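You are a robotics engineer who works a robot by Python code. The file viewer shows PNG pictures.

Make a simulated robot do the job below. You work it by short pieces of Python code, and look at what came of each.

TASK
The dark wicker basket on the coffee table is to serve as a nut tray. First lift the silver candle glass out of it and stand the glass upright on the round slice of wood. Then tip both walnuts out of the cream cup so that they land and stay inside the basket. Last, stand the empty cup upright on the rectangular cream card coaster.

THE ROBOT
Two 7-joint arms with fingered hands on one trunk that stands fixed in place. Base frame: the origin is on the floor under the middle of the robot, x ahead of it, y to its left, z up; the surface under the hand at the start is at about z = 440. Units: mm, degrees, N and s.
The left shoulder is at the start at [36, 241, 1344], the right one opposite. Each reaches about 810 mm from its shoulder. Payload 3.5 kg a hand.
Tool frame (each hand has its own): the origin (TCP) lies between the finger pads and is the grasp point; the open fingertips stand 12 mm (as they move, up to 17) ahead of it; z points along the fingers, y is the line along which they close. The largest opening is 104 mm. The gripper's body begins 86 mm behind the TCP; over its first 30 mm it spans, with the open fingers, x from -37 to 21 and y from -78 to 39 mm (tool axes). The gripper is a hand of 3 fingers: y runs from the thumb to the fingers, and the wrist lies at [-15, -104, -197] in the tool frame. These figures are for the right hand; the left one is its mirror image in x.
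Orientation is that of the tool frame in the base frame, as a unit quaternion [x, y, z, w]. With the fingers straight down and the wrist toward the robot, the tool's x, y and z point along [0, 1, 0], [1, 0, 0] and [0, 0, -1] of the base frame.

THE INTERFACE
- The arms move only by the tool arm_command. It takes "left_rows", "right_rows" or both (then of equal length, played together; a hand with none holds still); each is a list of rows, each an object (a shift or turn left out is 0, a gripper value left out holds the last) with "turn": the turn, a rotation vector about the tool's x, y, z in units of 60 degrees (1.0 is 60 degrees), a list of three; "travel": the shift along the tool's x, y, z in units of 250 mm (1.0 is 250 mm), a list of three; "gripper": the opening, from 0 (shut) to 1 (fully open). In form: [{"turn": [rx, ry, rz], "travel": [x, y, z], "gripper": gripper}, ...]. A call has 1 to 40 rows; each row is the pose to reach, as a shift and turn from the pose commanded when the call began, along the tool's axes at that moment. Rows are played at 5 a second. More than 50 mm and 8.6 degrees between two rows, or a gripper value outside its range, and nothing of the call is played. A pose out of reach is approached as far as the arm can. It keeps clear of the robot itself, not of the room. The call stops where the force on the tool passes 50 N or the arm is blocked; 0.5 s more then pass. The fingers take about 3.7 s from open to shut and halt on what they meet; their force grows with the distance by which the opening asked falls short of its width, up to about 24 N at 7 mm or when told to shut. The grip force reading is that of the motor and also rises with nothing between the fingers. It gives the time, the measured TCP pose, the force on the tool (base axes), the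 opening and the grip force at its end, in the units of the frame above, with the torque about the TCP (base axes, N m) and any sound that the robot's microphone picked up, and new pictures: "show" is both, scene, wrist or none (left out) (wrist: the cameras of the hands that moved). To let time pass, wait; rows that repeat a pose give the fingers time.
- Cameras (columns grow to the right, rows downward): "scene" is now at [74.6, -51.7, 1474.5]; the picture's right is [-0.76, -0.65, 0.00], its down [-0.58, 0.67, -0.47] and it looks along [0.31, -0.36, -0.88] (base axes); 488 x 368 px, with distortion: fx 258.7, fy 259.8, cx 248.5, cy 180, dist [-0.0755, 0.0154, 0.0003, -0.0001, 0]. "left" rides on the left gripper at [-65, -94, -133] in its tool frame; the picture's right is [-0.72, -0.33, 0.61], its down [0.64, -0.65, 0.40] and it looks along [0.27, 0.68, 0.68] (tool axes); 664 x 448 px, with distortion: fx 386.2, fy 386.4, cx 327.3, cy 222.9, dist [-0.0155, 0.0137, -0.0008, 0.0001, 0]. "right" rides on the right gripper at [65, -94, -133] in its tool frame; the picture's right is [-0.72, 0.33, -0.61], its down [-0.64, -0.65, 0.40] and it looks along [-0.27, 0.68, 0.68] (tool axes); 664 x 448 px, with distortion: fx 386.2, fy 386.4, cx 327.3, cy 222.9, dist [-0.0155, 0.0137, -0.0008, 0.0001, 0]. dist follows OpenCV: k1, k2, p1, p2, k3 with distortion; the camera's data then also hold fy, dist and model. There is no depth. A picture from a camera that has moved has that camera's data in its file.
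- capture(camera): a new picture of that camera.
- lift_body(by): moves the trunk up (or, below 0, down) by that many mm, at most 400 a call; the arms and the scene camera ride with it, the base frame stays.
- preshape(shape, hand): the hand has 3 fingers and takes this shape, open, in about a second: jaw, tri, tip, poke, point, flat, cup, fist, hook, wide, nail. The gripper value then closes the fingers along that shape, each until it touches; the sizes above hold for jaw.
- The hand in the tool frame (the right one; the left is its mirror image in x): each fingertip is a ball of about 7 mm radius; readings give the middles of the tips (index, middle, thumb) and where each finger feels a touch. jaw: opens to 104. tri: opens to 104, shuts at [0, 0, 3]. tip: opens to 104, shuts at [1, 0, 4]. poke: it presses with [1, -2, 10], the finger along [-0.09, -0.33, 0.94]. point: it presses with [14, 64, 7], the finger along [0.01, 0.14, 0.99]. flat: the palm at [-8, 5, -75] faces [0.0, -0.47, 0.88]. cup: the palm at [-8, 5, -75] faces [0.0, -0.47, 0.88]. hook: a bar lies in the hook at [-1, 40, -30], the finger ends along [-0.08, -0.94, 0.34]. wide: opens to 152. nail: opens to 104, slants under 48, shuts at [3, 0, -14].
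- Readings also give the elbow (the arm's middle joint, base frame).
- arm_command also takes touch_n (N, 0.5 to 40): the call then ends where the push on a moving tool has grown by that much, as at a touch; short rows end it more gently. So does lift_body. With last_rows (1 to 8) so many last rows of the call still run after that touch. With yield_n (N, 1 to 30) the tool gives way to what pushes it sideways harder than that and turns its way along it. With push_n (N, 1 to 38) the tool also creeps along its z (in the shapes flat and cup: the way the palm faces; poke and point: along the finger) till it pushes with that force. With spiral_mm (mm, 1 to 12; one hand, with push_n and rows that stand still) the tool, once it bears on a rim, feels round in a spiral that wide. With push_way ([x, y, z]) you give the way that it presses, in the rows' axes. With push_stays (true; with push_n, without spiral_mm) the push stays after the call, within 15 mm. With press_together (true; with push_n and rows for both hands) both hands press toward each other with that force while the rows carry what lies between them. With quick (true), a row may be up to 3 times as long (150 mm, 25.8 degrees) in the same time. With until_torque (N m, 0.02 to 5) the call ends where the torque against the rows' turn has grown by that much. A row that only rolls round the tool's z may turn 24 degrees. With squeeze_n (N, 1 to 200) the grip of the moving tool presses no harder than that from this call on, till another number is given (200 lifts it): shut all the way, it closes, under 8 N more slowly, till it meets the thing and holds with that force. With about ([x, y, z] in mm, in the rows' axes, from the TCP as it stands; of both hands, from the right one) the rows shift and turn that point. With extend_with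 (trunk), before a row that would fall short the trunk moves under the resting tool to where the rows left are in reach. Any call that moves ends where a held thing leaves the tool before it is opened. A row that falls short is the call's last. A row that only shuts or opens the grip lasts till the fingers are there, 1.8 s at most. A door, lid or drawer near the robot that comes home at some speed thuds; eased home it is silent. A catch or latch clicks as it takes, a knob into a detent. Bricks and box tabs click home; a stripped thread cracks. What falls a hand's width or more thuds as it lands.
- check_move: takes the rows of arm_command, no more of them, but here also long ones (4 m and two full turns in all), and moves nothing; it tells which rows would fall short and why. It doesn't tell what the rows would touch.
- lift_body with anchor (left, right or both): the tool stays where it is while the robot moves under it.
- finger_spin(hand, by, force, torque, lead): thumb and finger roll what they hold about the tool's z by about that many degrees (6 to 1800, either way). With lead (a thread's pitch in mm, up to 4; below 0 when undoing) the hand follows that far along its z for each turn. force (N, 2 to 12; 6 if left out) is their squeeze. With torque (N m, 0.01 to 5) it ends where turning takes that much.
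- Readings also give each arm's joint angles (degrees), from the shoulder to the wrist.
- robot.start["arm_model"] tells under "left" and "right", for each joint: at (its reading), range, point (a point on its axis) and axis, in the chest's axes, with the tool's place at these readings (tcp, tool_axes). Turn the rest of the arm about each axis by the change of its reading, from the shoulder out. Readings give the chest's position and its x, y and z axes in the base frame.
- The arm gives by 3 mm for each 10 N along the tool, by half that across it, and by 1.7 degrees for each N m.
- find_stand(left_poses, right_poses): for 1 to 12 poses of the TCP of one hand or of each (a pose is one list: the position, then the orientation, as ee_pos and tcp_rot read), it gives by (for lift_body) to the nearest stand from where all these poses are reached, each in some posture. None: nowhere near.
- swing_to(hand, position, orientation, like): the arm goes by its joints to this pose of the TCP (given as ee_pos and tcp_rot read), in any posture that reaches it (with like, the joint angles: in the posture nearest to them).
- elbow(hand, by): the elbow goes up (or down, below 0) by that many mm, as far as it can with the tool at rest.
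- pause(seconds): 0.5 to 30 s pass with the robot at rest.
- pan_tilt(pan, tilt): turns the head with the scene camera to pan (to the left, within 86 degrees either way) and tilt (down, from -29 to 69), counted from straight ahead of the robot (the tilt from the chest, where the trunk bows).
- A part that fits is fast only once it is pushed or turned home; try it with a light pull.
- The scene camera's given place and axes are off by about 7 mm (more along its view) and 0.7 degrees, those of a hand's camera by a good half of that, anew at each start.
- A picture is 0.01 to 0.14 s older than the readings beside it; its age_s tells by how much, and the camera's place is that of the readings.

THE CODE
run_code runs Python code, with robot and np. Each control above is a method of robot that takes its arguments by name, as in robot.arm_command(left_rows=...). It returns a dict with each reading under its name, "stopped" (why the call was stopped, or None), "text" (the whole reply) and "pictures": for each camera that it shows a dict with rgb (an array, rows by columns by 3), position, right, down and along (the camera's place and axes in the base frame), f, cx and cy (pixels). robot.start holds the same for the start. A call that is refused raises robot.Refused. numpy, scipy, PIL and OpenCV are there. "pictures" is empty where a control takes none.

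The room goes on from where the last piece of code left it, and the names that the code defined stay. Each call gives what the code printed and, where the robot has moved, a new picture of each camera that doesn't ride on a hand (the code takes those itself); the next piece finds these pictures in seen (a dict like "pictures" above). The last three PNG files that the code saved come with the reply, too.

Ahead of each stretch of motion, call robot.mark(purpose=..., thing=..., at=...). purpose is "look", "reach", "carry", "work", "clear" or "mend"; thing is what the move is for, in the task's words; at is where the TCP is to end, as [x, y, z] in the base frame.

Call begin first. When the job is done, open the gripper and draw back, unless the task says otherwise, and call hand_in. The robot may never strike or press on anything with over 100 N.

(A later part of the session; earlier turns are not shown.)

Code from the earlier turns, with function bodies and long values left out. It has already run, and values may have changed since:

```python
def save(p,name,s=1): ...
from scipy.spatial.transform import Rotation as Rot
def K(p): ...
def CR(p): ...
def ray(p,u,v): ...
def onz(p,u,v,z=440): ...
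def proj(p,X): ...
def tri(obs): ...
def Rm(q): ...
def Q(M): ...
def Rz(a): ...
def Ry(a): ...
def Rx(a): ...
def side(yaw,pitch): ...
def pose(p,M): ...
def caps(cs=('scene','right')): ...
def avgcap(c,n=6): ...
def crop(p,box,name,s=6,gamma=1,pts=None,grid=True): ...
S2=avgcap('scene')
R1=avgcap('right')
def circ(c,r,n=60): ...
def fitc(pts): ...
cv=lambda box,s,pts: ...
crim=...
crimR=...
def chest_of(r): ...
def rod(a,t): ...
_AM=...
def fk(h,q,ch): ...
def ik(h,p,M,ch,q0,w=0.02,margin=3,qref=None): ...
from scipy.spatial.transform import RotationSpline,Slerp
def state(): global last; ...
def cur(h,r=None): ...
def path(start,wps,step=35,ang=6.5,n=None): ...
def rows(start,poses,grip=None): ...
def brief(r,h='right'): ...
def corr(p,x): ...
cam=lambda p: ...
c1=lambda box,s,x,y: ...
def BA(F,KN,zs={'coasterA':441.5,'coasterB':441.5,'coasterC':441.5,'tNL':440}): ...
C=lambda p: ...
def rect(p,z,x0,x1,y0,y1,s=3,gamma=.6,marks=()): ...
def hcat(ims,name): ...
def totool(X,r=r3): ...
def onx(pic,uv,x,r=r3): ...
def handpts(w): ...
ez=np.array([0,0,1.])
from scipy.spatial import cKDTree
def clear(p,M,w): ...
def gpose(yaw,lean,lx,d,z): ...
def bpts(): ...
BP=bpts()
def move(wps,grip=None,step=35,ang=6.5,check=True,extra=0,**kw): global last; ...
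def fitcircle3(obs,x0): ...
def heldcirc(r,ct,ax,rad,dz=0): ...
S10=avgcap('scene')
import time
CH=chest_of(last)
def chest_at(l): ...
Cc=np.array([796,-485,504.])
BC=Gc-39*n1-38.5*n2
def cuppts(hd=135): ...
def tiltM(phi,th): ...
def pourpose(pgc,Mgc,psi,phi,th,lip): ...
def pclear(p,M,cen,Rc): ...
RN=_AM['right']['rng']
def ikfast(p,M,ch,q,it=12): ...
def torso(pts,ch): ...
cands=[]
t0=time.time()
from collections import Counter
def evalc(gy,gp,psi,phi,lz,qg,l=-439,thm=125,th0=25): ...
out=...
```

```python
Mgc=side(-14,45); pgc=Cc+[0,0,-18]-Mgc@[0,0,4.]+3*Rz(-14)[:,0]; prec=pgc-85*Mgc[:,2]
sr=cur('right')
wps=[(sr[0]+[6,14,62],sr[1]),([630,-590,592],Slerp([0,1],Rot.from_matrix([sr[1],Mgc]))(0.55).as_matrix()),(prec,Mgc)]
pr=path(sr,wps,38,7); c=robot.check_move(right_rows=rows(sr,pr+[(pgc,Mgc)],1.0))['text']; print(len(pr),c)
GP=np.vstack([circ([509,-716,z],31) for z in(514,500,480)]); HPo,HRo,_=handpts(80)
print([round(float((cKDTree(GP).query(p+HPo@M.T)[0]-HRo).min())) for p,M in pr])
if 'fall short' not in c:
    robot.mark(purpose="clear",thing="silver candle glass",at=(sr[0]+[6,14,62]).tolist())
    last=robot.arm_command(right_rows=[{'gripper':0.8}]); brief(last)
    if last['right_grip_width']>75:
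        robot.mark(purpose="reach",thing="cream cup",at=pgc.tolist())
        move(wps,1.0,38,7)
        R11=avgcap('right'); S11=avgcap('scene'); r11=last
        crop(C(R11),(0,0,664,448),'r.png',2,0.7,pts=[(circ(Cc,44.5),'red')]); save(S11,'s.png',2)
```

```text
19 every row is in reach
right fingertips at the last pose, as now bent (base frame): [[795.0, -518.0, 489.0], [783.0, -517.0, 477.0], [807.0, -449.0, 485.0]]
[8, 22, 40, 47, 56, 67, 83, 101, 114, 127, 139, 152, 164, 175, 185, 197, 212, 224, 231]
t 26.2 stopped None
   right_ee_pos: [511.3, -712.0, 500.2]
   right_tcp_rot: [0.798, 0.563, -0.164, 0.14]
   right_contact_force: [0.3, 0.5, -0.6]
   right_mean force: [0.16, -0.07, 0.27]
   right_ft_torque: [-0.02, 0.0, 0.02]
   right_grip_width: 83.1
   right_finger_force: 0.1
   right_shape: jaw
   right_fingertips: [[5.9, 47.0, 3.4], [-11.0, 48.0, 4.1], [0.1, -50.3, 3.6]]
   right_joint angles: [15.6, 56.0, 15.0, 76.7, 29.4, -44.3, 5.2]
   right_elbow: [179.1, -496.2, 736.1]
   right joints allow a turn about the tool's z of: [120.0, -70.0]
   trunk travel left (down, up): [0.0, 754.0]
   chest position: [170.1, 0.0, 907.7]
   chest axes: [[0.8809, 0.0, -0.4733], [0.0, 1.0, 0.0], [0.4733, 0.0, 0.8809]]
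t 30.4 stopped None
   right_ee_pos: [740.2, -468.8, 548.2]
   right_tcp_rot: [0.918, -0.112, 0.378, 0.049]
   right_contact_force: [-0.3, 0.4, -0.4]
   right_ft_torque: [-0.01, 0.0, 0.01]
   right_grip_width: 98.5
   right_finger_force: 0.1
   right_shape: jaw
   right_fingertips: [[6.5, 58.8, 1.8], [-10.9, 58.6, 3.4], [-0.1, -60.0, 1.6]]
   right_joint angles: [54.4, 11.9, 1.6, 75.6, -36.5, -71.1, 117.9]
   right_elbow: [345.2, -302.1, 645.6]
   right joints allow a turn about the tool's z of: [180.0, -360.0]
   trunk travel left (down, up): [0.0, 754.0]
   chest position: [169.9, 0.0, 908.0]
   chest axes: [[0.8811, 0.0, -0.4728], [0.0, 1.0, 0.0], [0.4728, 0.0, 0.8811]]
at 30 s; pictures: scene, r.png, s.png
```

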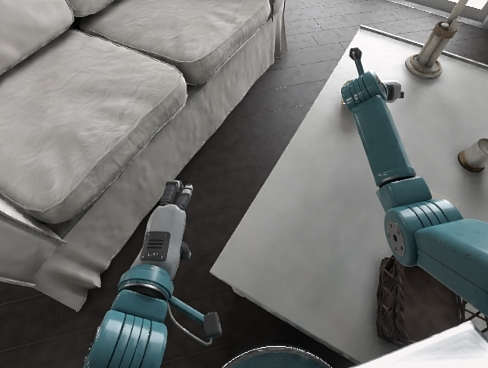

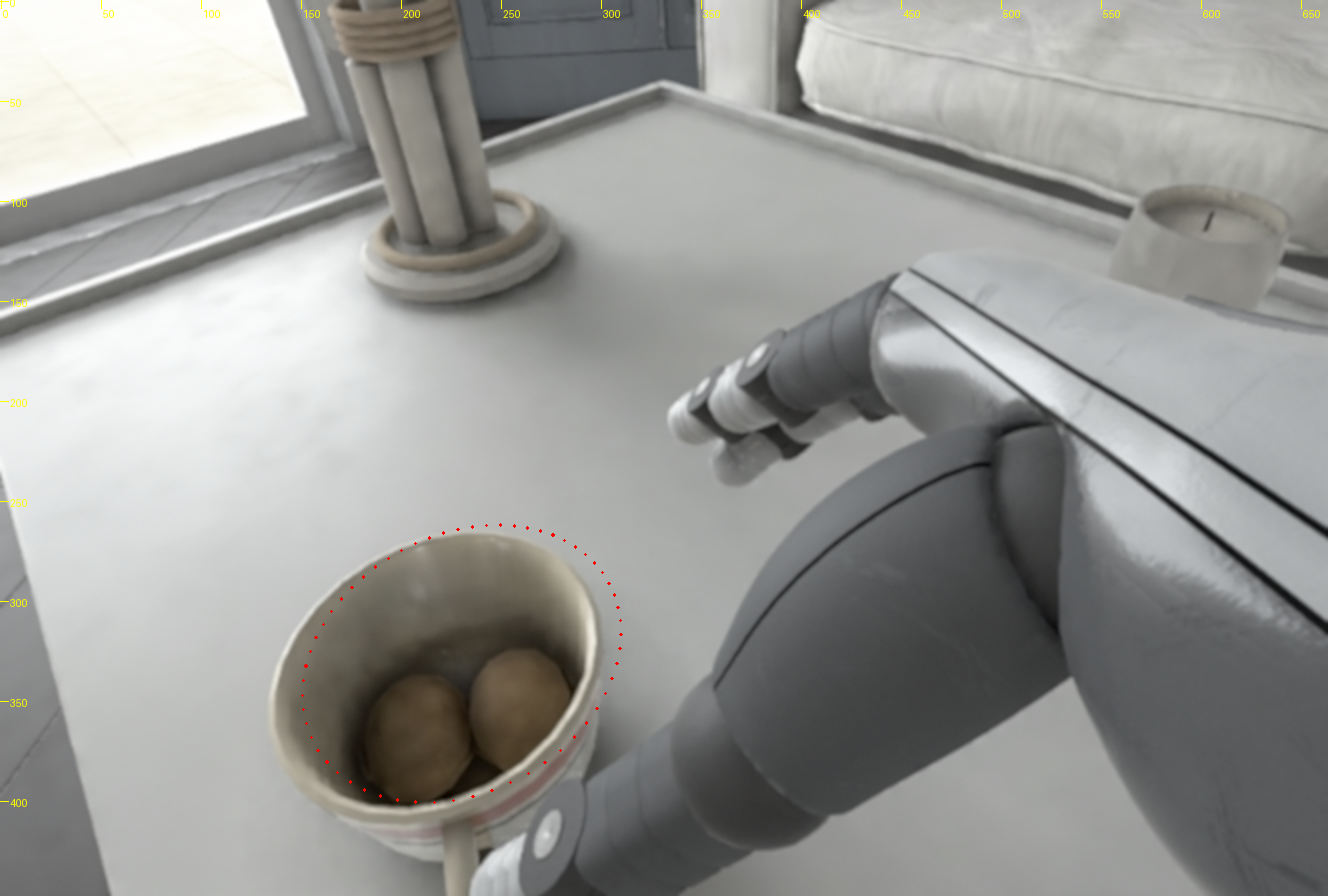

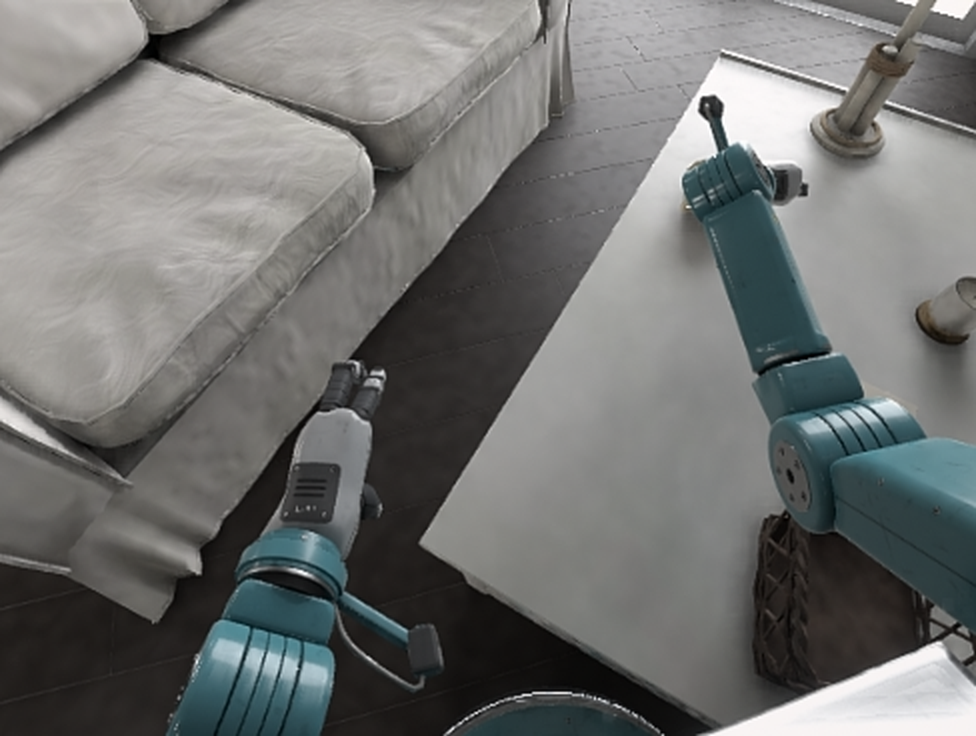

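```python
crop(C(R11),(120,250,320,448),'c1.png',5,0.8)
c11=[(135,352),(139,332),(150,312),(168,291),(195,274),(222,266.5),(250,266.5),(272,275),(290,292),(299,313),(298,335),(290,358),(273,381),(250,397),(220,407),(190,409.5),(165,403),(146,387),(137,368)]
c10=cv((330,70),16,[(218,255),(245,200),(320,163),(410,153),(510,165),(600,205),(675,270),(705,350),(680,425),(600,470),(510,478),(400,452),(300,400),(235,325)])
for z in(498,502,506,510): print(z,fitc([onz(C(R11),*q,z) for q in c11]),fitc([onz(C(S10),*q,z) for q in c10]),fitc([onz(C(R1),*q,z) for q in crimR]))
print(fitcircle3([(C(R11),c11),(C(S10),c10),(C(R1),crimR),(C(S2),crim)],[795,-482,508,44]))
for uv in[(228.5,412),(229,447)]: print([onz(C(R11),*uv,z) for z in(490,497)])
print(onz(C(R11),603,112,508))
```

```text
498 (array([ 805.032, -484.667]), np.float64(46.994860784446196)) (array([ 802.229, -490.295]), np.float64(45.44541048736839)) (array([ 811.82 , -489.857]), np.float64(45.04877913369987))
502 (array([ 803.203, -482.202]), np.float64(46.00370262282505)) (array([ 798.372, -486.67 ]), np.float64(45.101890218759486)) (array([ 803.78 , -487.118]), np.float64(44.41466521233327))
506 (array([ 801.375, -479.737]), np.float64(45.01254446121006)) (array([ 794.515, -483.044]), np.float64(44.75836995016395)) (array([ 795.739, -484.379]), np.float64(43.780551290974415))
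510 (array([ 799.546, -477.273]), np.float64(44.02138629959602)) (array([ 790.658, -479.419]), np.float64(44.414849681562785)) (array([ 787.698, -481.641]), np.float64(43.14643736961251))
(array([ 800.571, -484.888,  503.135,   45.13 ]), np.float64(4.348127363377898))
[array([ 789.092, -441.052,  490.   ]), array([ 786.586, -438.458,  497.   ])]
[array([ 784.407, -425.228,  490.   ]), array([ 782.067, -423.195,  497.   ])]
[ 508.067 -713.886  508.   ]
at 30 s; pictures: c1.png
```

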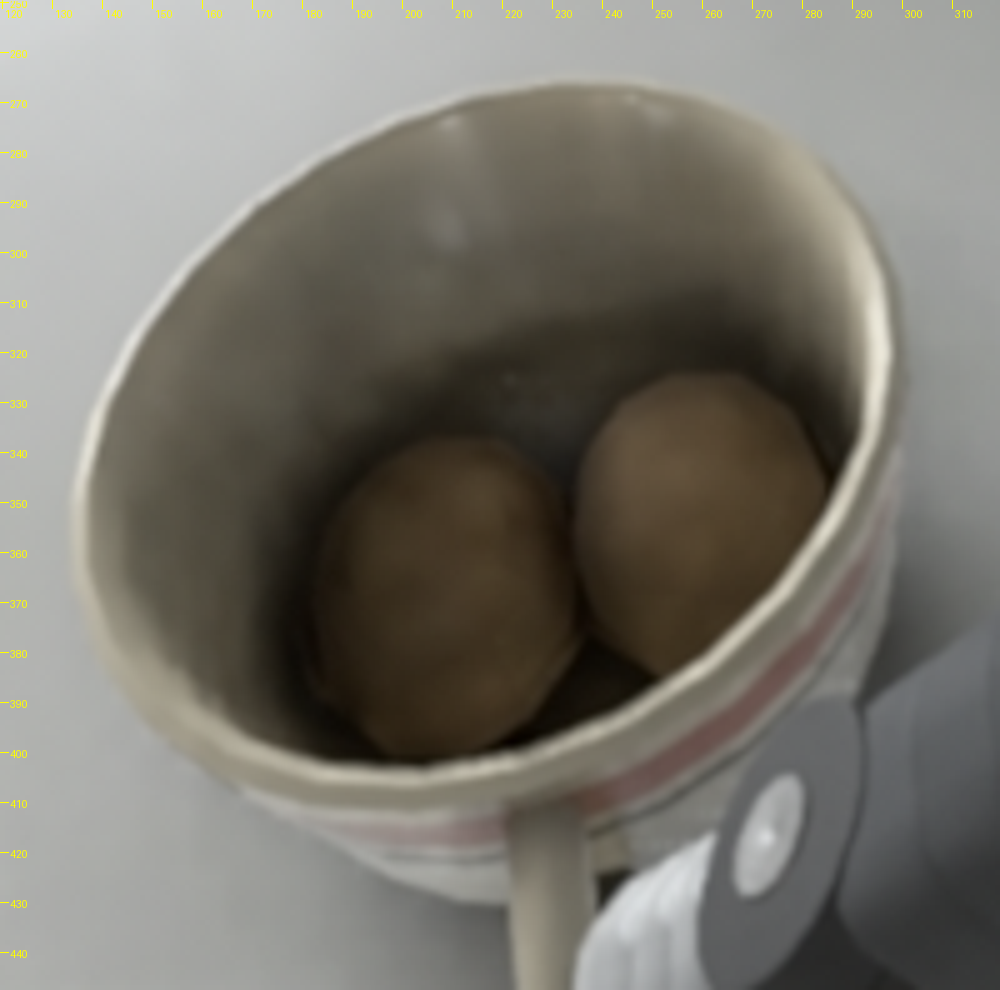

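```python
c11=cv((120,250),5,[(74,520),(88,440),(135,335),(240,205),(370,128),(470,93),(580,83),(690,95),(780,140),(860,225),(895,320),(890,430),(845,530),(780,610),(700,680),(600,735),(490,772),(400,782),(320,778),(225,745),(140,690),(88,610)])
for z in(500,503,506): print(z,fitc([onz(C(R11),*q,z) for q in c11]))
Cc=np.array([802.5,-483,503.]); hd=108; hu=Rz(hd)[:,0]; hn=Rz(hd)[:,1]
def onpl(p,uv,X0,n):
    o,d=ray(p,*uv); return o+d*((X0-o)@n)/(d@n)
for uv in[(395,127),(391,124),(385.5,122.3),(379,125),(376.3,130),(378,136),(382,141)]:
    X=onpl(C(R1),uv,Cc+[0,-3.5,0],hn); print('h',round((X-Cc-[0,-3.5,0])@hu,1),round(X[2],1))
vn=Cc-C(R1)['position'];vn[2]=0;vn/=np.linalg.norm(vn)
for uv in[(403,115),(399.5,119),(395,123),(389,131),(384,138),(381.5,146),(381.5,151)]:
    X=onpl(C(R1),uv,Cc,vn); print('prof',round(np.linalg.norm((X-Cc-[0,-3.5,0])[:2]),1),round(X[2],1))
HPt=np.array([Cc+hu*r+hn*s+ez*z for r,z in[(44,-11),(48,-10),(52,-9),(56,-9),(60,-10),(64,-13),(67,-18),(66,-26)] for s in(-4,0,4)])
sr=cur('right')
for yaw,pit,dp,dz in[(-14,45,3,18),(-15,50,2,16),(-17,48,2,16),(-18,45,2,16),(-17,50,2,16),(-20,45,2,16)]:
    M=side(yaw,pit); p=Cc-dz*ez-M@[0,0,4.]+dp*Rz(yaw)[:,0]; cl=[]
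    for w in(103,78):
        P,Rr,_=handpts(w); cl.append(round(float((cKDTree(HPt).query(p+P@M.T)[0]-Rr).min()),1))
    q,e=ik('right',p,M,CH,np.array(last['right_joint angles']))
    print(yaw,pit,cl,q.round(),robot.check_move(right_rows=rows(sr,path(sr,[(p,M)],20)))['text'].split('\n')[0][:90])
```

```text
500 (array([ 804.844, -484.32 ]), np.float64(45.87351022661847))
503 (array([ 803.461, -482.458]), np.float64(45.14014560680959))
506 (array([ 802.078, -480.595]), np.float64(44.406780987010734))
h 45.4 493.6
h 54.4 493.6
h 63.1 490.3
h 66.8 479.6
h 62.8 469.4
h 51.9 462.0
h 39.4 458.5
prof 45.3 503.7
prof 43.8 494.9
prof 43.2 484.5
prof 38.9 467.4
prof 34.8 452.3
prof 26.5 439.5
prof 19.7 433.9
-14 45 [6.6, 3.7] [ 76.  12.  -5.  25. -46. -50. 141.] every row is in reach
-15 50 [10.9, 7.6] [ 84.  11.  -6.  14. -45. -50. 140.] every row is in reach
-17 48 [10.9, 7.8] [ 84.  11.  -8.  12. -46. -50. 145.] every row is in reach
-18 45 [9.8, 6.9] [ 83.  11.  -9.  13. -49. -50. 150.] every row is in reach
-17 50 [11.9, 8.7] [ 85.  11. -11.  12. -42. -51. 143.] right hand would fall short: row 7 (row 7: the arm is stretched; short by 3.0 mm and 0.0 d
-20 45 [10.8, 8.2] [ 84.  10.  -8.  12. -50. -51. 152.] right hand would fall short: row 7 (row 7: the arm is stretched; short by 4.0 mm and 0.0 d
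at 30 s; pictures: scene
```

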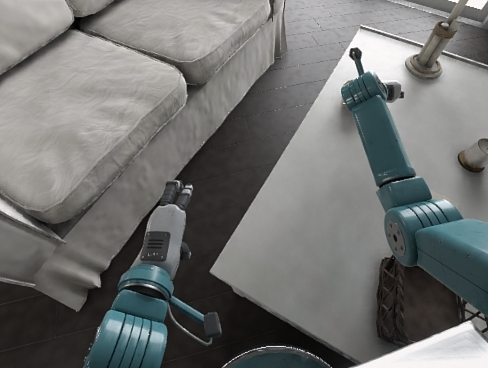

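```python
Cc=np.array([803,-482.7,503.]); Mgc=side(-13.5,48); pgc=Cc-16.5*ez-Mgc@[0,0,4.]+2*Rz(-13.5)[:,0]+Mgc@[0,1,0]
robot.mark(purpose="reach",thing="cream cup",at=pgc.tolist())
move([(pgc-48*Mgc[:,2],Mgc),(pgc,Mgc)],1.0,15,touch_n=3); print(pgc)
R12=avgcap('right',3); r12=last
crop(C(R12),(0,0,664,448),'r.png',2,0.7,pts=[(circ(Cc,45),'red')])
```

```text
t 34.4 stopped None
   right_ee_pos: [800.9, -484.5, 487.7]
   right_tcp_rot: [0.927, -0.111, 0.355, 0.042]
   right_contact_force: [-0.5, -0.4, -0.5]
   right_ft_torque: [0.01, -0.03, 0.01]
   right_grip_width: 98.5
   right_finger_force: 0.0
   right_shape: jaw
   right_fingertips: [[6.5, 58.8, 1.8], [-10.9, 58.6, 3.4], [-0.1, -60.0, 1.6]]
   right_joint angles: [76.9, 11.7, -2.8, 26.1, -44.5, -51.3, 135.2]
   right_elbow: [429.7, -299.4, 722.5]
   right joints allow a turn about the tool's z of: [10.0, -90.0]
   trunk travel left (down, up): [0.0, 754.0]
   chest position: [169.9, 0.0, 908.0]
   chest axes: [[0.8811, 0.0, -0.4729], [0.0, 1.0, 0.0], [0.4729, 0.0, 0.8811]]
[ 802.109 -483.514  489.473]
at 34 s; pictures: scene, r.png
```

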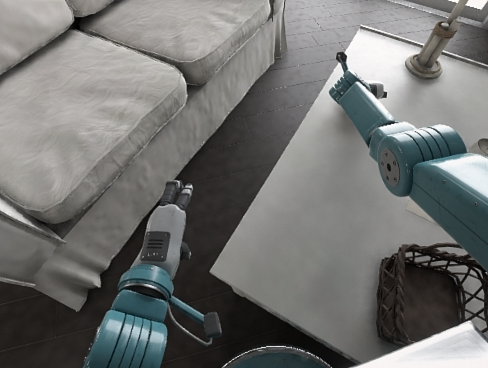

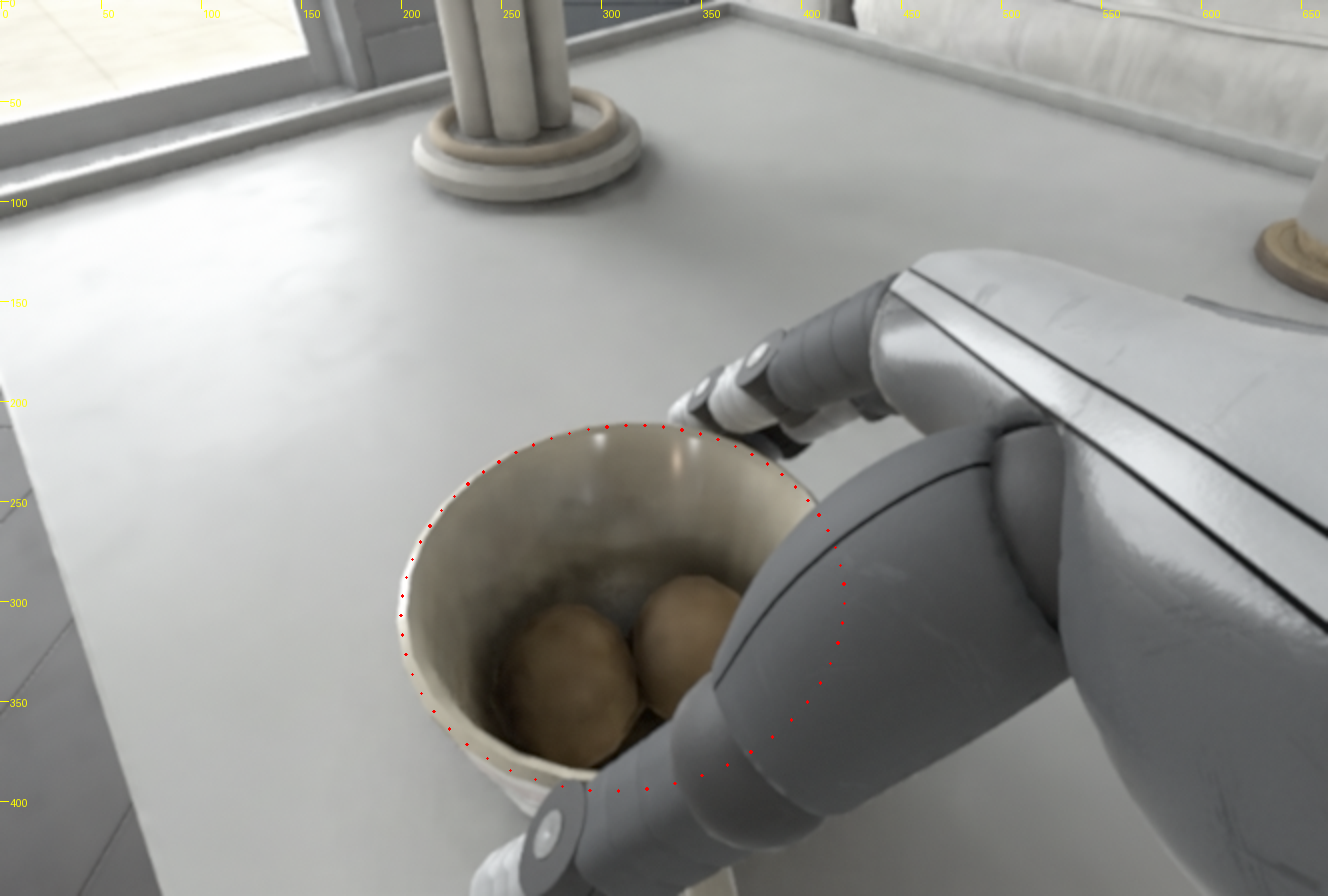

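```python
last=robot.arm_command(right_rows=[{'gripper':0.0}],squeeze_n=17); brief(last)
R13=avgcap('right',3); r13=last
p,M=cur('right'); print((p+np.array(last['right_touch'])@M.T-Cc)@Rz(-13.5))
crop(C(R13),(0,0,664,448),'r.png',2,0.7,pts=[(circ(Cc,45),'red')])
```

```text
t 36.3 stopped None
   right_ee_pos: [800.8, -484.3, 487.7]
   right_tcp_rot: [0.928, -0.11, 0.354, 0.042]
   right_contact_force: [0.3, 0.6, 0.2]
   right_mean force: [-0.44, -0.33, 0.99]
   right_ft_torque: [-0.03, 0.02, 0.02]
   right_grip_width: 88.8
   right_finger_force: 16.7
   right_shape: jaw
   right_fingertips: [[5.1, 50.8, 5.3], [-10.5, 45.8, 4.2], [0.4, -51.1, 3.8]]
   right_touch: [[7.7, 45.5, -3.4], [-8.8, 40.2, 4.1], [2.0, -43.8, -5.6]]
   right_joint angles: [76.9, 11.7, -2.8, 26.2, -44.5, -51.5, 135.2]
   right_elbow: [429.7, -299.4, 722.5]
   right joints allow a turn about the tool's z of: [10.0, -90.0]
   trunk travel left (down, up): [0.0, 754.0]
   chest position: [169.9, 0.0, 908.0]
   chest axes: [[0.8811, 0.0, -0.4729], [0.0, 1.0, 0.0], [0.4729, 0.0, 0.8811]]
[[  1.696 -47.57   -7.632]
 [ -5.614 -42.269 -24.216]
 [ -3.987  41.732  -9.794]]
at 36 s; pictures: scene, r.png
```

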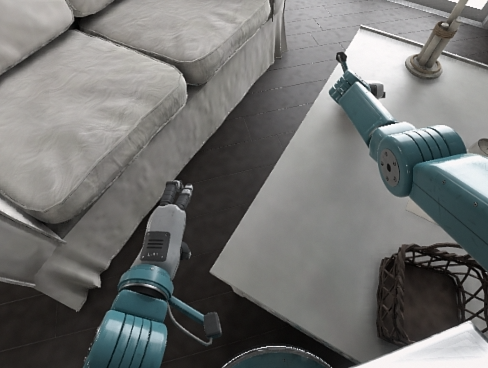

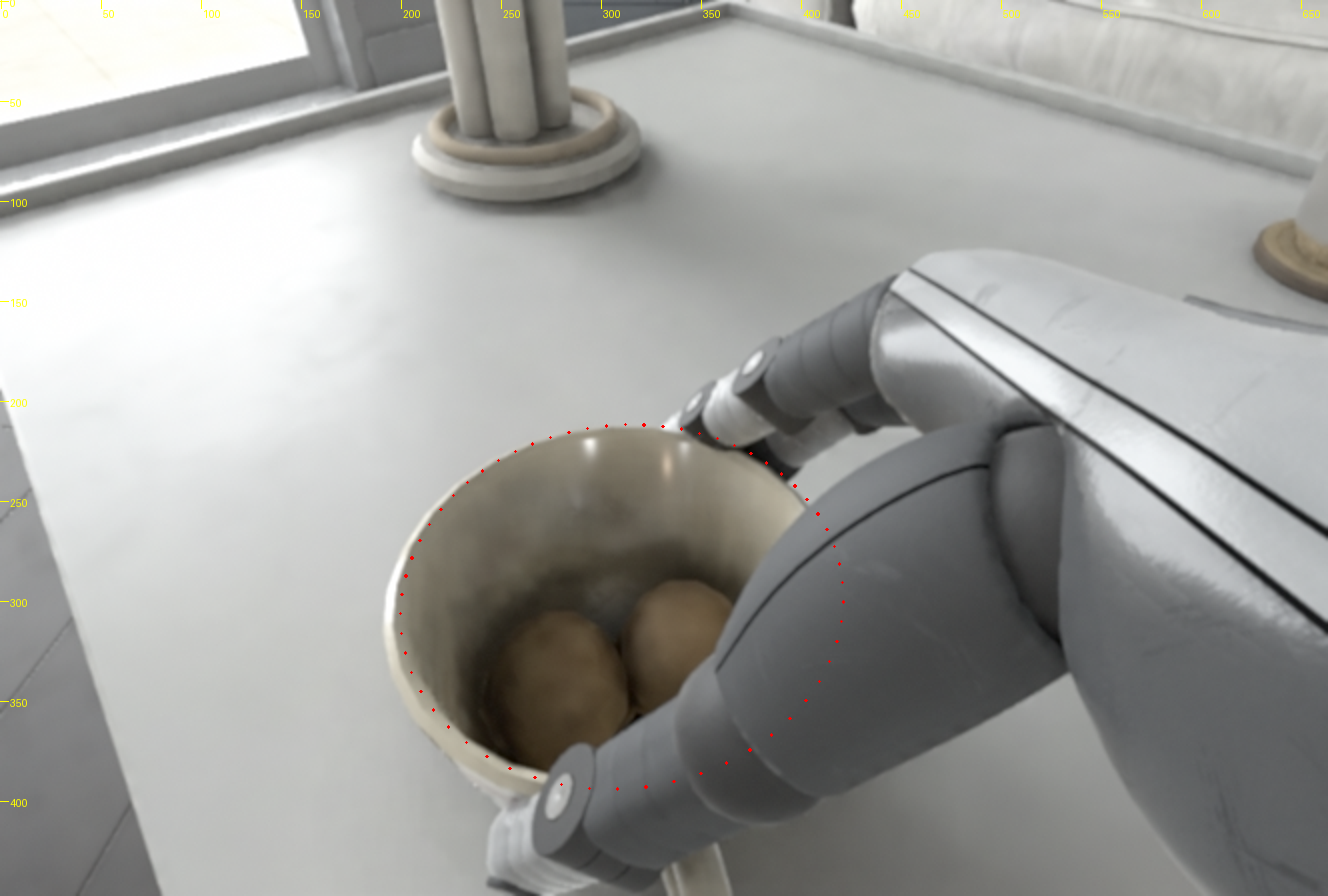

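```python
c13=[(191.5,305),(194,285),(203,265),(220,243),(245,226),(275,215),(305,211),(330,213),(385,236),(402,252),(194,328),(203,349),(218,368)]
print(fitc([onz(C(R13),*q,503) for q in c13]))
cc,rr_=fitc([onz(C(R13),*q,503) for q in c13]); Cc=np.array([cc[0],cc[1],503.])
pgc,Mgc=cur('right',r13); Ct=totool(Cc,r13); Cax=Mgc.T@ez
robot.mark(purpose="carry",thing="cream cup",at=[215,-385,640])
move([(pgc+[-10,1,18],Mgc),([742,-476,530],Rz(18)@Mgc)],None,20,5)
R14=avgcap('right',3); r14=last
crop(C(R14),(0,0,664,448),'r.png',2,0.7,pts=[(heldcirc(r14,Ct,Cax,45),'red')])
```

```text
(array([ 806.159, -482.877]), np.float64(45.69280121212701))
t 38.2 stopped None
   right_ee_pos: [742.4, -475.9, 529.9]
   right_tcp_rot: [0.933, 0.038, 0.358, -0.013]
   right_contact_force: [0.2, -1.3, -2.5]
   right_ft_torque: [-0.03, 0.04, -0.03]
   right_grip_width: 88.6
   right_finger_force: 16.8
   right_shape: jaw
   right_fingertips: [[4.3, 50.5, 4.6], [-10.5, 45.8, 4.2], [0.2, -50.4, 4.1]]
   right_touch: [[6.9, 45.9, -3.4], [-8.9, 39.7, 4.1], [1.4, -44.4, -5.9]]
   right_joint angles: [49.1, 18.6, 3.9, 78.5, -18.1, -58.5, 99.3]
   right_elbow: [317.0, -337.6, 641.2]
   right joints allow a turn about the tool's z of: [100.0, -140.0]
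   trunk travel left (down, up): [0.0, 754.0]
   chest position: [170.1, -0.1, 908.0]
   chest axes: [[0.881, 0.0, -0.4731], [0.0, 1.0, 0.0001], [0.4731, -0.0001, 0.881]]
at 38 s; pictures: scene, r.png
```

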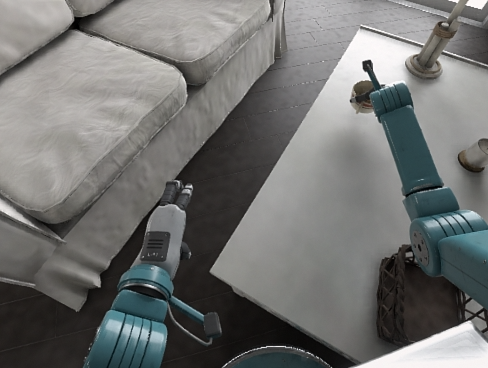

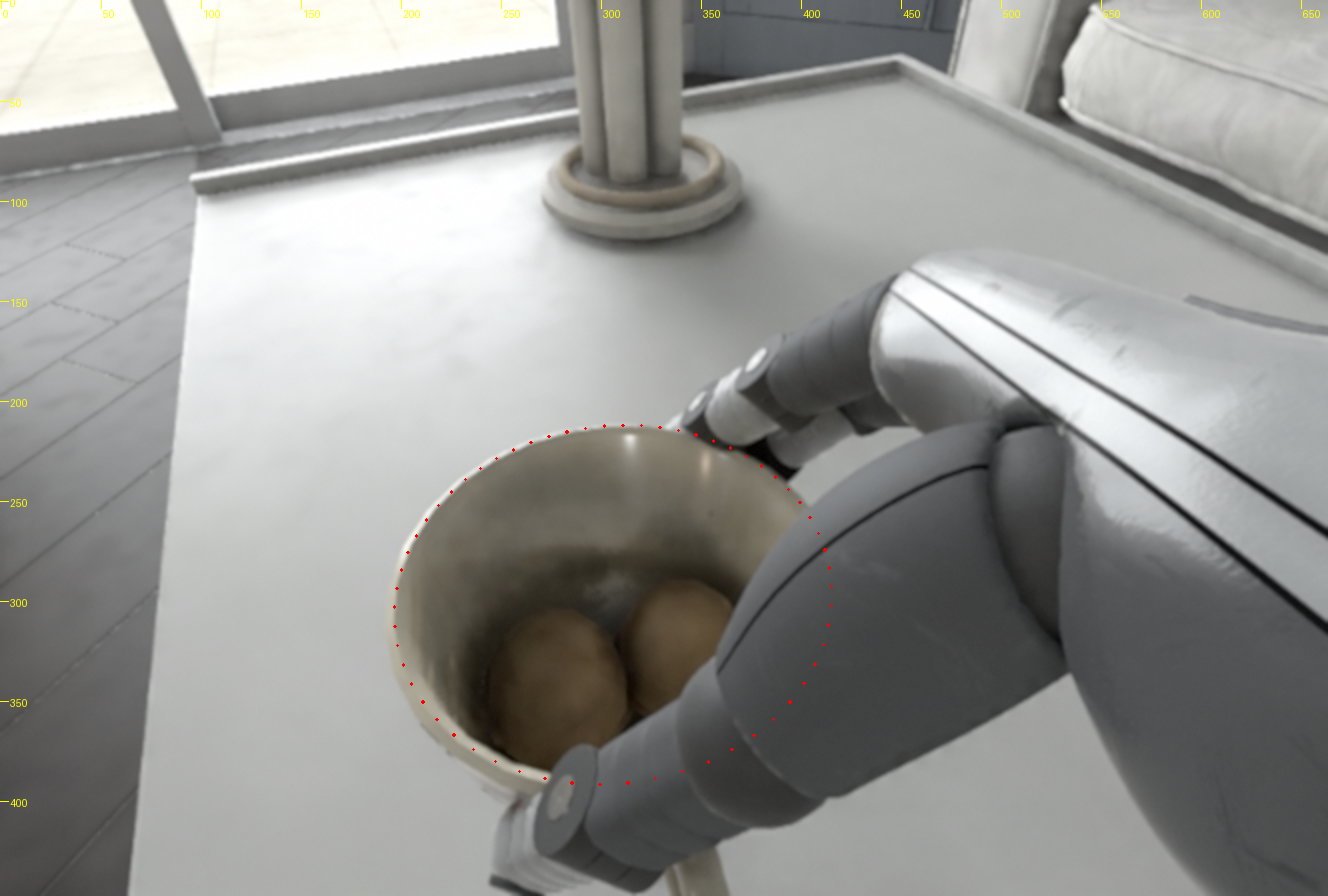

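```python
def cuppts(hd):
    P=[circ([0,0,z],r,24) for z,r in[(0,45.5),(-20,43.5),(-36,40),(-50,35),(-63,26)]]
    u=Rz(hd)[:,0]; P.append(np.array([u*r+ez*z for r,z in[(54,-9),(63,-12),(68,-23),(63,-34),(52,-41)]])); return np.vstack(P)
CP=cuppts(108); HP,HR,HN=handpts(86)
def ppose(psi,phi,th,lip): return pourpose(pgc,Mgc,psi,phi,th,lip)
def lipat(th,lip,u): 
    s=max(0,1-th/95); return lip+ez*(655-lip[2])*s+u*25*s
q14=np.array(last['right_joint angles']); p14,M14=cur('right')
cands=[]
for psi in range(30,131,10):
    for phi in range(psi-50,psi+41,10):
        u=Rz(phi)[:,0]; v=Rz(phi)[:,1]; found=False
        for lz in(520,528,536,544,552):
            for du,dv in[(-10,0),(-10,-12),(-10,12),(0,0),(0,-12),(0,12)]:
                lip=BC+du*u+dv*v+lz*ez
                if all(pclear(*ppose(psi,phi,th,lipat(th,lip,u)))>12 for th in(125,110,95,75)):
                    cands.append((psi,phi,lz,du,dv,lip)); found=True;break
            if found:break
print(len(cands))
def ev(c,l):
    psi,phi,lz,du,dv,lip=c; u=Rz(phi)[:,0]; ch=chest_at(l); ps=p14+ez*(l+439)
    p0,M0=ppose(psi,phi,20,lipat(20,lip,u))[:2]; s_=Slerp([0,1],Rot.from_matrix([M14,M0]))
    seq=[(ps+(p0-ps)*t,s_(t).as_matrix()) for t in(.2,.4,.6,.8,1)]+[ppose(psi,phi,th,lipat(th,lip,u))[:2] for th in(40,60,80,100,115,130)]
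    q=q14.copy();mm=tt=1e9;tr=0;Qs=[]
    for p,M in seq:
        q2,e,pts=ikfast(p,M,ch,q); tr+=np.linalg.norm(q2-q); q=q2; Qs.append(q)
        if e>3: return None
        mm=min(mm,(q-RN[:,0]).min(),(RN[:,1]-q).min()); tt=min(tt,torso(pts,ch))
    return mm,tt,tr,Qs
for l in(-260,-230,-200,-170):
    out=[(c,ev(c,l)) for c in cands]; out=[o for o in out if o[1]]; print(l,len(out))
    for c,e in sorted(out,key=lambda o:-min(o[1][0],(o[1][1]-200)/3))[:9]: print(c[:5],np.round(e[:3]),e[3][4].round(),e[3][7].round(),e[3][-1].round())
```

```text
56
-260 29
(130, 150, 552, -10, 12) [  9. 383. 385.] [-49.  93. -15.  97.  35.  41.  39.] [-37.  64. -30.  92.  47.  61. -40.] [-14.  31. -32.  39.  19. 106. -63.]
(60, 50, 520, 0, 0) [  7. 214. 325.] [-59.  21.  18. 128.  -8. -20.  79.] [-25.   7. -10. 118. -55. -83.  50.] [   7.   -7.  -14.   56.  -88. -106.   44.]
(50, 40, 520, 0, 12) [  4. 214. 326.] [-58.  12.  15. 130. -20. -25.  89.] [-21.   4. -10. 116. -55. -92.  54.] [  12.   -9.  -10.   50.  -83. -111.   46.]
(70, 50, 528, 0, 12) [  3. 220. 344.] [-63.  29.  19. 127.   6. -16.  68.] [-23.  14. -12. 123. -42. -92.  44.] [   6.   -5.  -16.   62.  -79. -110.   35.]
(40, 40, 528, 0, 0) [  5. 207. 313.] [-55.   7.  13. 131. -33. -31. 100.] [-22.   1.  -9. 113. -66. -89.  61.] [  10.   -9.   -9.   49.  -92. -110.   52.]
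(60, 40, 536, -10, 12) [  2. 221. 344.] [-62.  20.  19. 129.  -2. -20.  76.] [ -21.   14.  -10.  123.  -39. -100.   47.] [  10.   -7.   -8.   62.  -79. -113.   33.]
(130, 80, 552, -10, 12) [  2. 254. 528.] [-53.  57.  26. 109. 102. -44. -40.] [-13.  51. -26. 129.   2. -96.  28.] [  -1.    7.  -30.   82.  -66. -113.    8.]
(40, 20, 544, -10, 12) [  2. 209. 354.] [-59.   8.  13. 134. -22. -34.  95.] [ -14.    7.   -5.  120.  -38. -112.   52.] [  22.  -14.   18.   53.  -87. -113.   35.]
(40, 30, 528, 0, 12) [  2. 220. 330.] [-57.   7.  11. 133. -29. -33.  98.] [ -17.    3.   -9.  115.  -53. -101.   56.] [  18.  -11.    0.   47.  -85. -113.   46.]
-230 35
(130, 90, 544, -10, 0) [ 13. 239. 513.] [-44.  61.  13. 101. 107. -39. -46.] [-23.  39. -19. 122. -16. -78.  17.] [  -3.    9.  -38.   73.  -70. -102.   22.]
(80, 60, 528, 0, 0) [  8. 227. 345.] [-58.  41.  14. 117.  13. -10.  63.] [-24.  17. -13. 116. -41. -82.  43.] [   8.   -4.  -22.   51.  -77. -105.   42.]
(60, 50, 520, 0, 0) [ 10. 223. 327.] [-55.  21.  15. 121. -12. -19.  81.] [-22.   7. -10. 109. -55. -82.  54.] [  15.   -8.  -15.   35.  -82. -105.   56.]
(50, 40, 520, 0, 12) [  7. 220. 339.] [-54.  13.  12. 124. -23. -25.  91.] [-19.   5. -11. 108. -54. -90.  58.] [  25.  -10.   -9.   20.  -76. -108.   63.]
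(90, 70, 528, 0, 0) [  6. 218. 357.] [-60.  51.  13. 114.  21.  -4.  56.] [-28.  16. -11. 117. -43. -71.  36.] [  1.  -3. -23.  57. -86. -99.  41.]
(70, 50, 528, 0, 12) [  6. 231. 339.] [-58.  30.  15. 121.   2. -15.  71.] [-21.  15. -14. 115. -41. -90.  48.] [  13.   -6.  -18.   45.  -72. -109.   44.]
(40, 40, 528, 0, 0) [  6. 213. 330.] [-52.   8.  11. 124. -36. -31. 102.] [-19.   1. -10. 104. -66. -87.  65.] [  24.  -10.   -7.   17.  -85. -109.   70.]
(70, 60, 520, 0, 0) [ 10. 209. 330.] [-56.  29.  15. 119.  -3. -13.  73.] [-27.   6.  -8. 111. -58. -70.  49.] [   7.   -8.  -15.   43.  -92. -100.   53.]
(60, 40, 536, -10, 12) [  2. 245. 337.] [-58.  22.  15. 123.  -6. -20.  79.] [-19.  14. -12. 115. -38. -97.  51.] [  16.   -5.  -14.   45.  -68. -113.   44.]
-200 23
(130, 90, 544, -10, 0) [ 15. 239. 528.] [-34.  64.  -2.  94. 113. -34. -52.] [-20.  38. -22. 114. -16. -75.  19.] [   1.    7.  -40.   60.  -67. -100.   29.]
(80, 60, 528, 0, 0) [ 13. 235. 352.] [-53.  41.   9. 110.  10.  -9.  65.] [-21.  16. -14. 107. -41. -79.  45.] [  18.   -7.  -23.   25.  -72. -101.   56.]
(100, 70, 536, -10, 12) [ 11. 232. 384.] [-55.  65.  -0. 104.  34.   4.  47.] [-24.  23. -14. 112. -30. -77.  32.] [   6.   -2.  -28.   48.  -71. -102.   40.]
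(90, 60, 536, -10, 12) [  9. 244. 367.] [-56.  53.   6. 108.  25.  -3.  55.] [-20.  25. -17. 111. -27. -85.  41.] [  14.   -2.  -28.   40.  -60. -106.   43.]
(110, 70, 544, -10, 12) [  7. 257. 426.] [-43.  80. -20. 102.  46.  11.  42.] [-18.  33. -20. 113. -15. -86.  30.] [  11.    2.  -35.   50.  -54. -108.   33.]
(130, 100, 536, -10, 0) [ 13. 221. 475.] [ 23.  83. -83.  94.   7.  20.  70.] [ -7.  57. -53. 114. -25. -70.  50.] [   2.   16.  -62.   61.  -64. -102.   42.]
(80, 50, 536, -10, 12) [  6. 262. 363.] [-56.  42.   9. 111.  15.  -9.  62.] [-17.  25. -18. 110. -23. -92.  47.] [  23.   -4.  -27.   27.  -50. -107.   49.]
(110, 80, 536, -10, 12) [ 19. 217. 417.] [-45.  77. -16. 101.  42.  12.  41.] [-29.  19.  -8. 113. -32. -65.  21.] [ -1.  -3. -22.  53. -85. -93.  38.]
(90, 70, 528, 0, 0) [ 14. 217. 357.] [-52.  51.   5. 107.  18.  -3.  58.] [-26.  15. -11. 109. -44. -68.  39.] [  8.  -6. -22.  37. -84. -97.  51.]
-170 12
(110, 70, 544, -10, 12) [ 15. 246. 462.] [-17.  77. -47.  95.  44.  13.  45.] [-16.  30. -22. 105. -16. -81.  31.] [ 20.  -5. -36.  22. -50. -98.  45.]
(130, 90, 544, -10, 0) [ 19. 238. 538.] [-25.  61. -12.  87. 113. -36. -55.] [-17.  36. -26. 106. -17. -71.  21.] [  7.   2. -42.  42. -64. -96.  37.]
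(120, 80, 544, -10, 12) [ 11. 260. 465.] [ 14.  79. -80.  91.  28.  17.  58.] [ -4.  47. -46. 106.  -8. -80.  45.] [  16.    3.  -58.   36.  -38. -104.   44.]
(100, 70, 536, -10, 12) [ 11. 233. 406.] [-43.  64. -13.  97.  33.   6.  48.] [-22.  20. -13. 104. -32. -71.  32.] [ 20.  -9. -26.  13. -68. -94.  57.]
(130, 80, 552, -10, 12) [ 10. 264. 520.] [-27.  61. -10.  88. 111. -37. -51.] [ -6.  42. -35. 105.  -1. -83.  27.] [  17.    3.  -51.   36.  -37. -104.   35.]
(120, 90, 536, -10, 0) [ 22. 221. 491.] [ 13.  78. -77.  89.  29.  18.  54.] [-24.  30. -19. 105. -30. -61.  27.] [  4.  -1. -33.  37. -82. -90.  48.]
(130, 100, 536, -10, 0) [ 22. 221. 515.] [  36.   77. -100.   86.   17.   22.   63.] [-15.  47. -41. 105. -28. -63.  42.] [  2.   7. -53.  43. -72. -93.  49.]
(110, 80, 536, -10, 12) [ 16. 214. 449.] [-24.  75. -39.  94.  40.  14.  43.] [-26.  15.  -7. 105. -35. -60.  20.] [  8.  -7. -19.  30. -86. -91.  50.]
(130, 110, 544, 0, -12) [ 20. 201. 582.] [ 32.  76. -94.  87.  19.  22.  59.] [-34.  18.  -5. 105. -40. -29.  13.] [ -12.   -3.  -11.   46. -131.  -73.   63.]
at 38 s; pictures: none, as the robot has not moved
```

```python
for psi,phi,lz,du,dv in[(80,60,528,0,0),(70,55,525,0,0),(90,60,536,-10,12),(90,70,528,0,0)]:
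    u=Rz(phi)[:,0];v=Rz(phi)[:,1];lip=BC+du*u+dv*v+lz*ez
    for ths in[(20,60,90,115),(20,60,90,115,130)]:
        print(psi,phi,ths,robot.find_stand(right_poses=[pose(*ppose(psi,phi,th,lipat(th,lip,u))[:2]) for th in ths])['text'])
```

```text
80 60 (20, 60, 90, 115) by: 200.0
80 60 (20, 60, 90, 115, 130) by: 200.0
70 55 (20, 60, 90, 115) by: 200.0
70 55 (20, 60, 90, 115, 130) by: 200.0
90 60 (20, 60, 90, 115) by: 200.0
90 60 (20, 60, 90, 115, 130) by: 200.0
90 70 (20, 60, 90, 115) by: 200.0
90 70 (20, 60, 90, 115, 130) by: 200.0
at 38 s; pictures: scene
```

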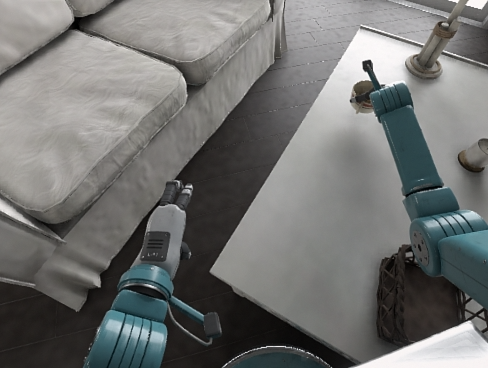

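```python
robot.mark(purpose="carry",thing="cream cup",at=[215,-385,640])
last=robot.lift_body(by=210); print(last['text'])
S15=avgcap('scene'); R15=avgcap('right',3); r15=last
sr=cur('right')
for psi,phi,lz,du,dv in[(80,60,528,0,0),(70,55,525,0,0),(60,50,522,0,0),(90,60,536,-10,12),(90,70,528,0,0)]:
    u=Rz(phi)[:,0];v=Rz(phi)[:,1];lip=BC+du*u+dv*v+lz*ez
    pr=path(sr,[ppose(psi,phi,20,lipat(20,lip,u))[:2]],38,7); n0=len(pr)
    pr+=[ppose(psi,phi,th,lipat(th,lip,u))[:2] for th in range(28,141,8)]
    print(psi,phi,n0,len(pr),robot.check_move(right_rows=rows(sr,pr))['text'].split('\n')[0][:250])
crop(C(S15),(305,200,425,310),'c1.png',8,0.6,pts=[(BP[BP[:,2]>541],'red')])
crop(C(R15),(0,0,664,448),'r.png',1,0.7,pts=[(heldcirc(r15,Ct,Cax,45),'red')])
```

```text
time: 41.3
left_ee_pos: [481.4, 60.1, 808.1]
left_tcp_rot: [0.767, 0.589, 0.154, 0.203]
left_contact_force: [-0.4, 0.0, 0.0]
left_ft_torque: [0.05, -0.02, 0.01]
left_grip_width: 103.6
left_finger_force: 0.2
left_shape: jaw
left_fingertips: [[-6.0, 58.2, 2.9], [11.4, 59.5, 3.6], [-0.2, -58.8, 2.5]]
left_joint angles: [4.7, 3.5, -28.6, 129.4, -15.5, -56.0, 14.0]
left_elbow: [77.5, 244.4, 813.2]
right_ee_pos: [742.6, -475.3, 739.7]
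right_tcp_rot: [0.933, 0.038, 0.357, -0.014]
right_contact_force: [0.6, 0.7, -1.4]
right_ft_torque: [0.03, 0.04, -0.02]
right_grip_width: 89.1
right_finger_force: 17.7
right_shape: jaw
right_fingertips: [[5.2, 52.1, 4.7], [-10.5, 45.8, 4.2], [0.2, -50.4, 4.1]]
right_touch: [[6.6, 45.7, -3.4], [-9.1, 40.2, 4.8], [2.2, -44.5, -5.1]]
right_joint angles: [58.9, 9.5, 18.0, 37.6, -40.1, -38.9, 98.8]
right_elbow: [327.7, -300.8, 930.0]
trunk travel left (down, up): [-210.0, 544.0]
chest position: [75.9, 0.2, 1115.8]
chest axes: [[0.9776, 0.0, -0.2105], [0.0, 1.0, 0.0001], [0.2105, -0.0001, 0.9776]]
head pan, tilt: [-15.1, 60.0]
80 60 17 32 every row is in reach
70 55 17 32 right hand would fall short: row 32 (row 32: the arm is stretched; short by 4.0 mm and 4.0 degrees; the last pose is in reach with the trunk moved by -100.0 mm; with extend_with the robot looks for a place from which the rows are in reach)
60 50 17 32 right hand would fall short: row 32 (row 32: the arm is stretched; short by 6.0 mm and 7.0 degrees; the last pose is in reach with the trunk moved by -100.0 mm; with extend_with the robot looks for a place from which the rows are in reach)
90 60 17 32 every row is in reach
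90 70 17 32 every row is in reach
at 41 s; pictures: scene, c1.png, r.png
```

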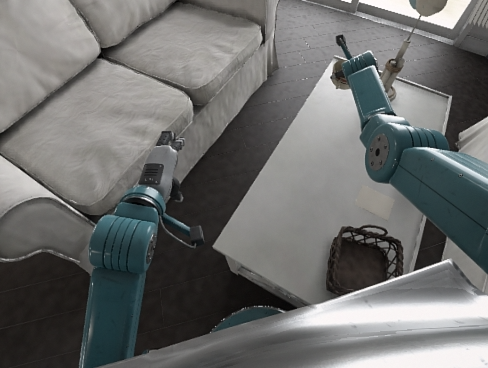

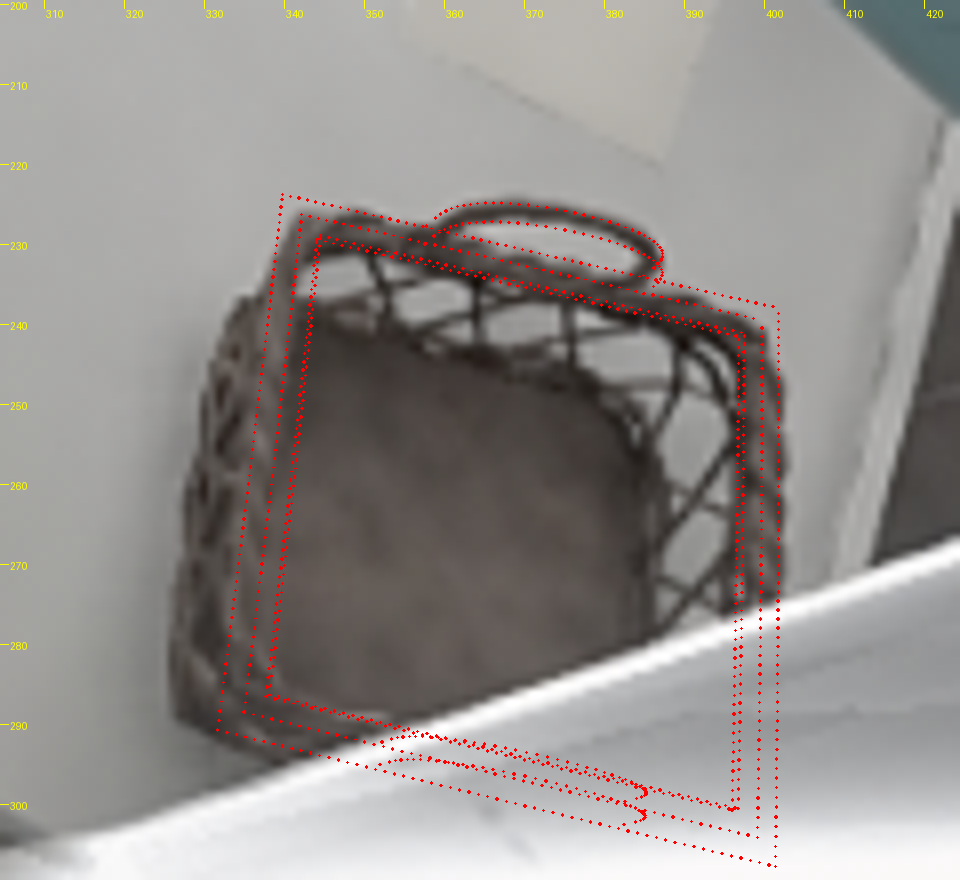

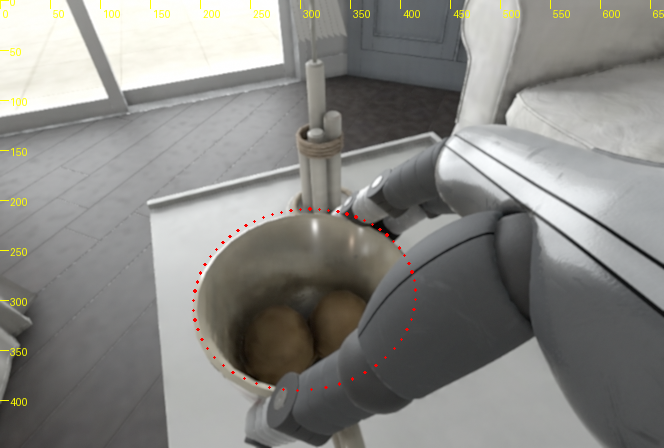

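```python
psi,phi=80,60; u=Rz(phi)[:,0];v=Rz(phi)[:,1]
def cupclear(p,M): return pclear(p,M,p+M@Ct,M@Mgc.T)
for th in(0,20,40,60,70,80,90,100,110,120,130,140):
    print(th,[next((z for z in range(490,700,3) if pclear(*ppose(psi,phi,th,BC+du*u+z*ez))>14),None) for du in(-15,-8,0,10,20,30)])
```

```text
0 [625, 625, 622, 610, 592, 586]
20 [607, 604, 601, 598, 595, 565]
40 [598, 592, 586, 577, 568, 559]
60 [577, 577, 571, 553, 535, 538]
70 [565, 565, 562, 538, 532, 532]
80 [556, 553, 550, 526, 526, 526]
90 [547, 544, 535, 526, 523, 520]
100 [535, 529, 526, 523, 520, 511]
110 [529, 526, 526, 520, 514, 517]
120 [529, 529, 523, 523, 526, 526]
130 [535, 535, 535, 535, 535, 535]
140 [553, 550, 550, 547, 544, 544]
at 41 s; pictures: none, as the robot has not moved
```

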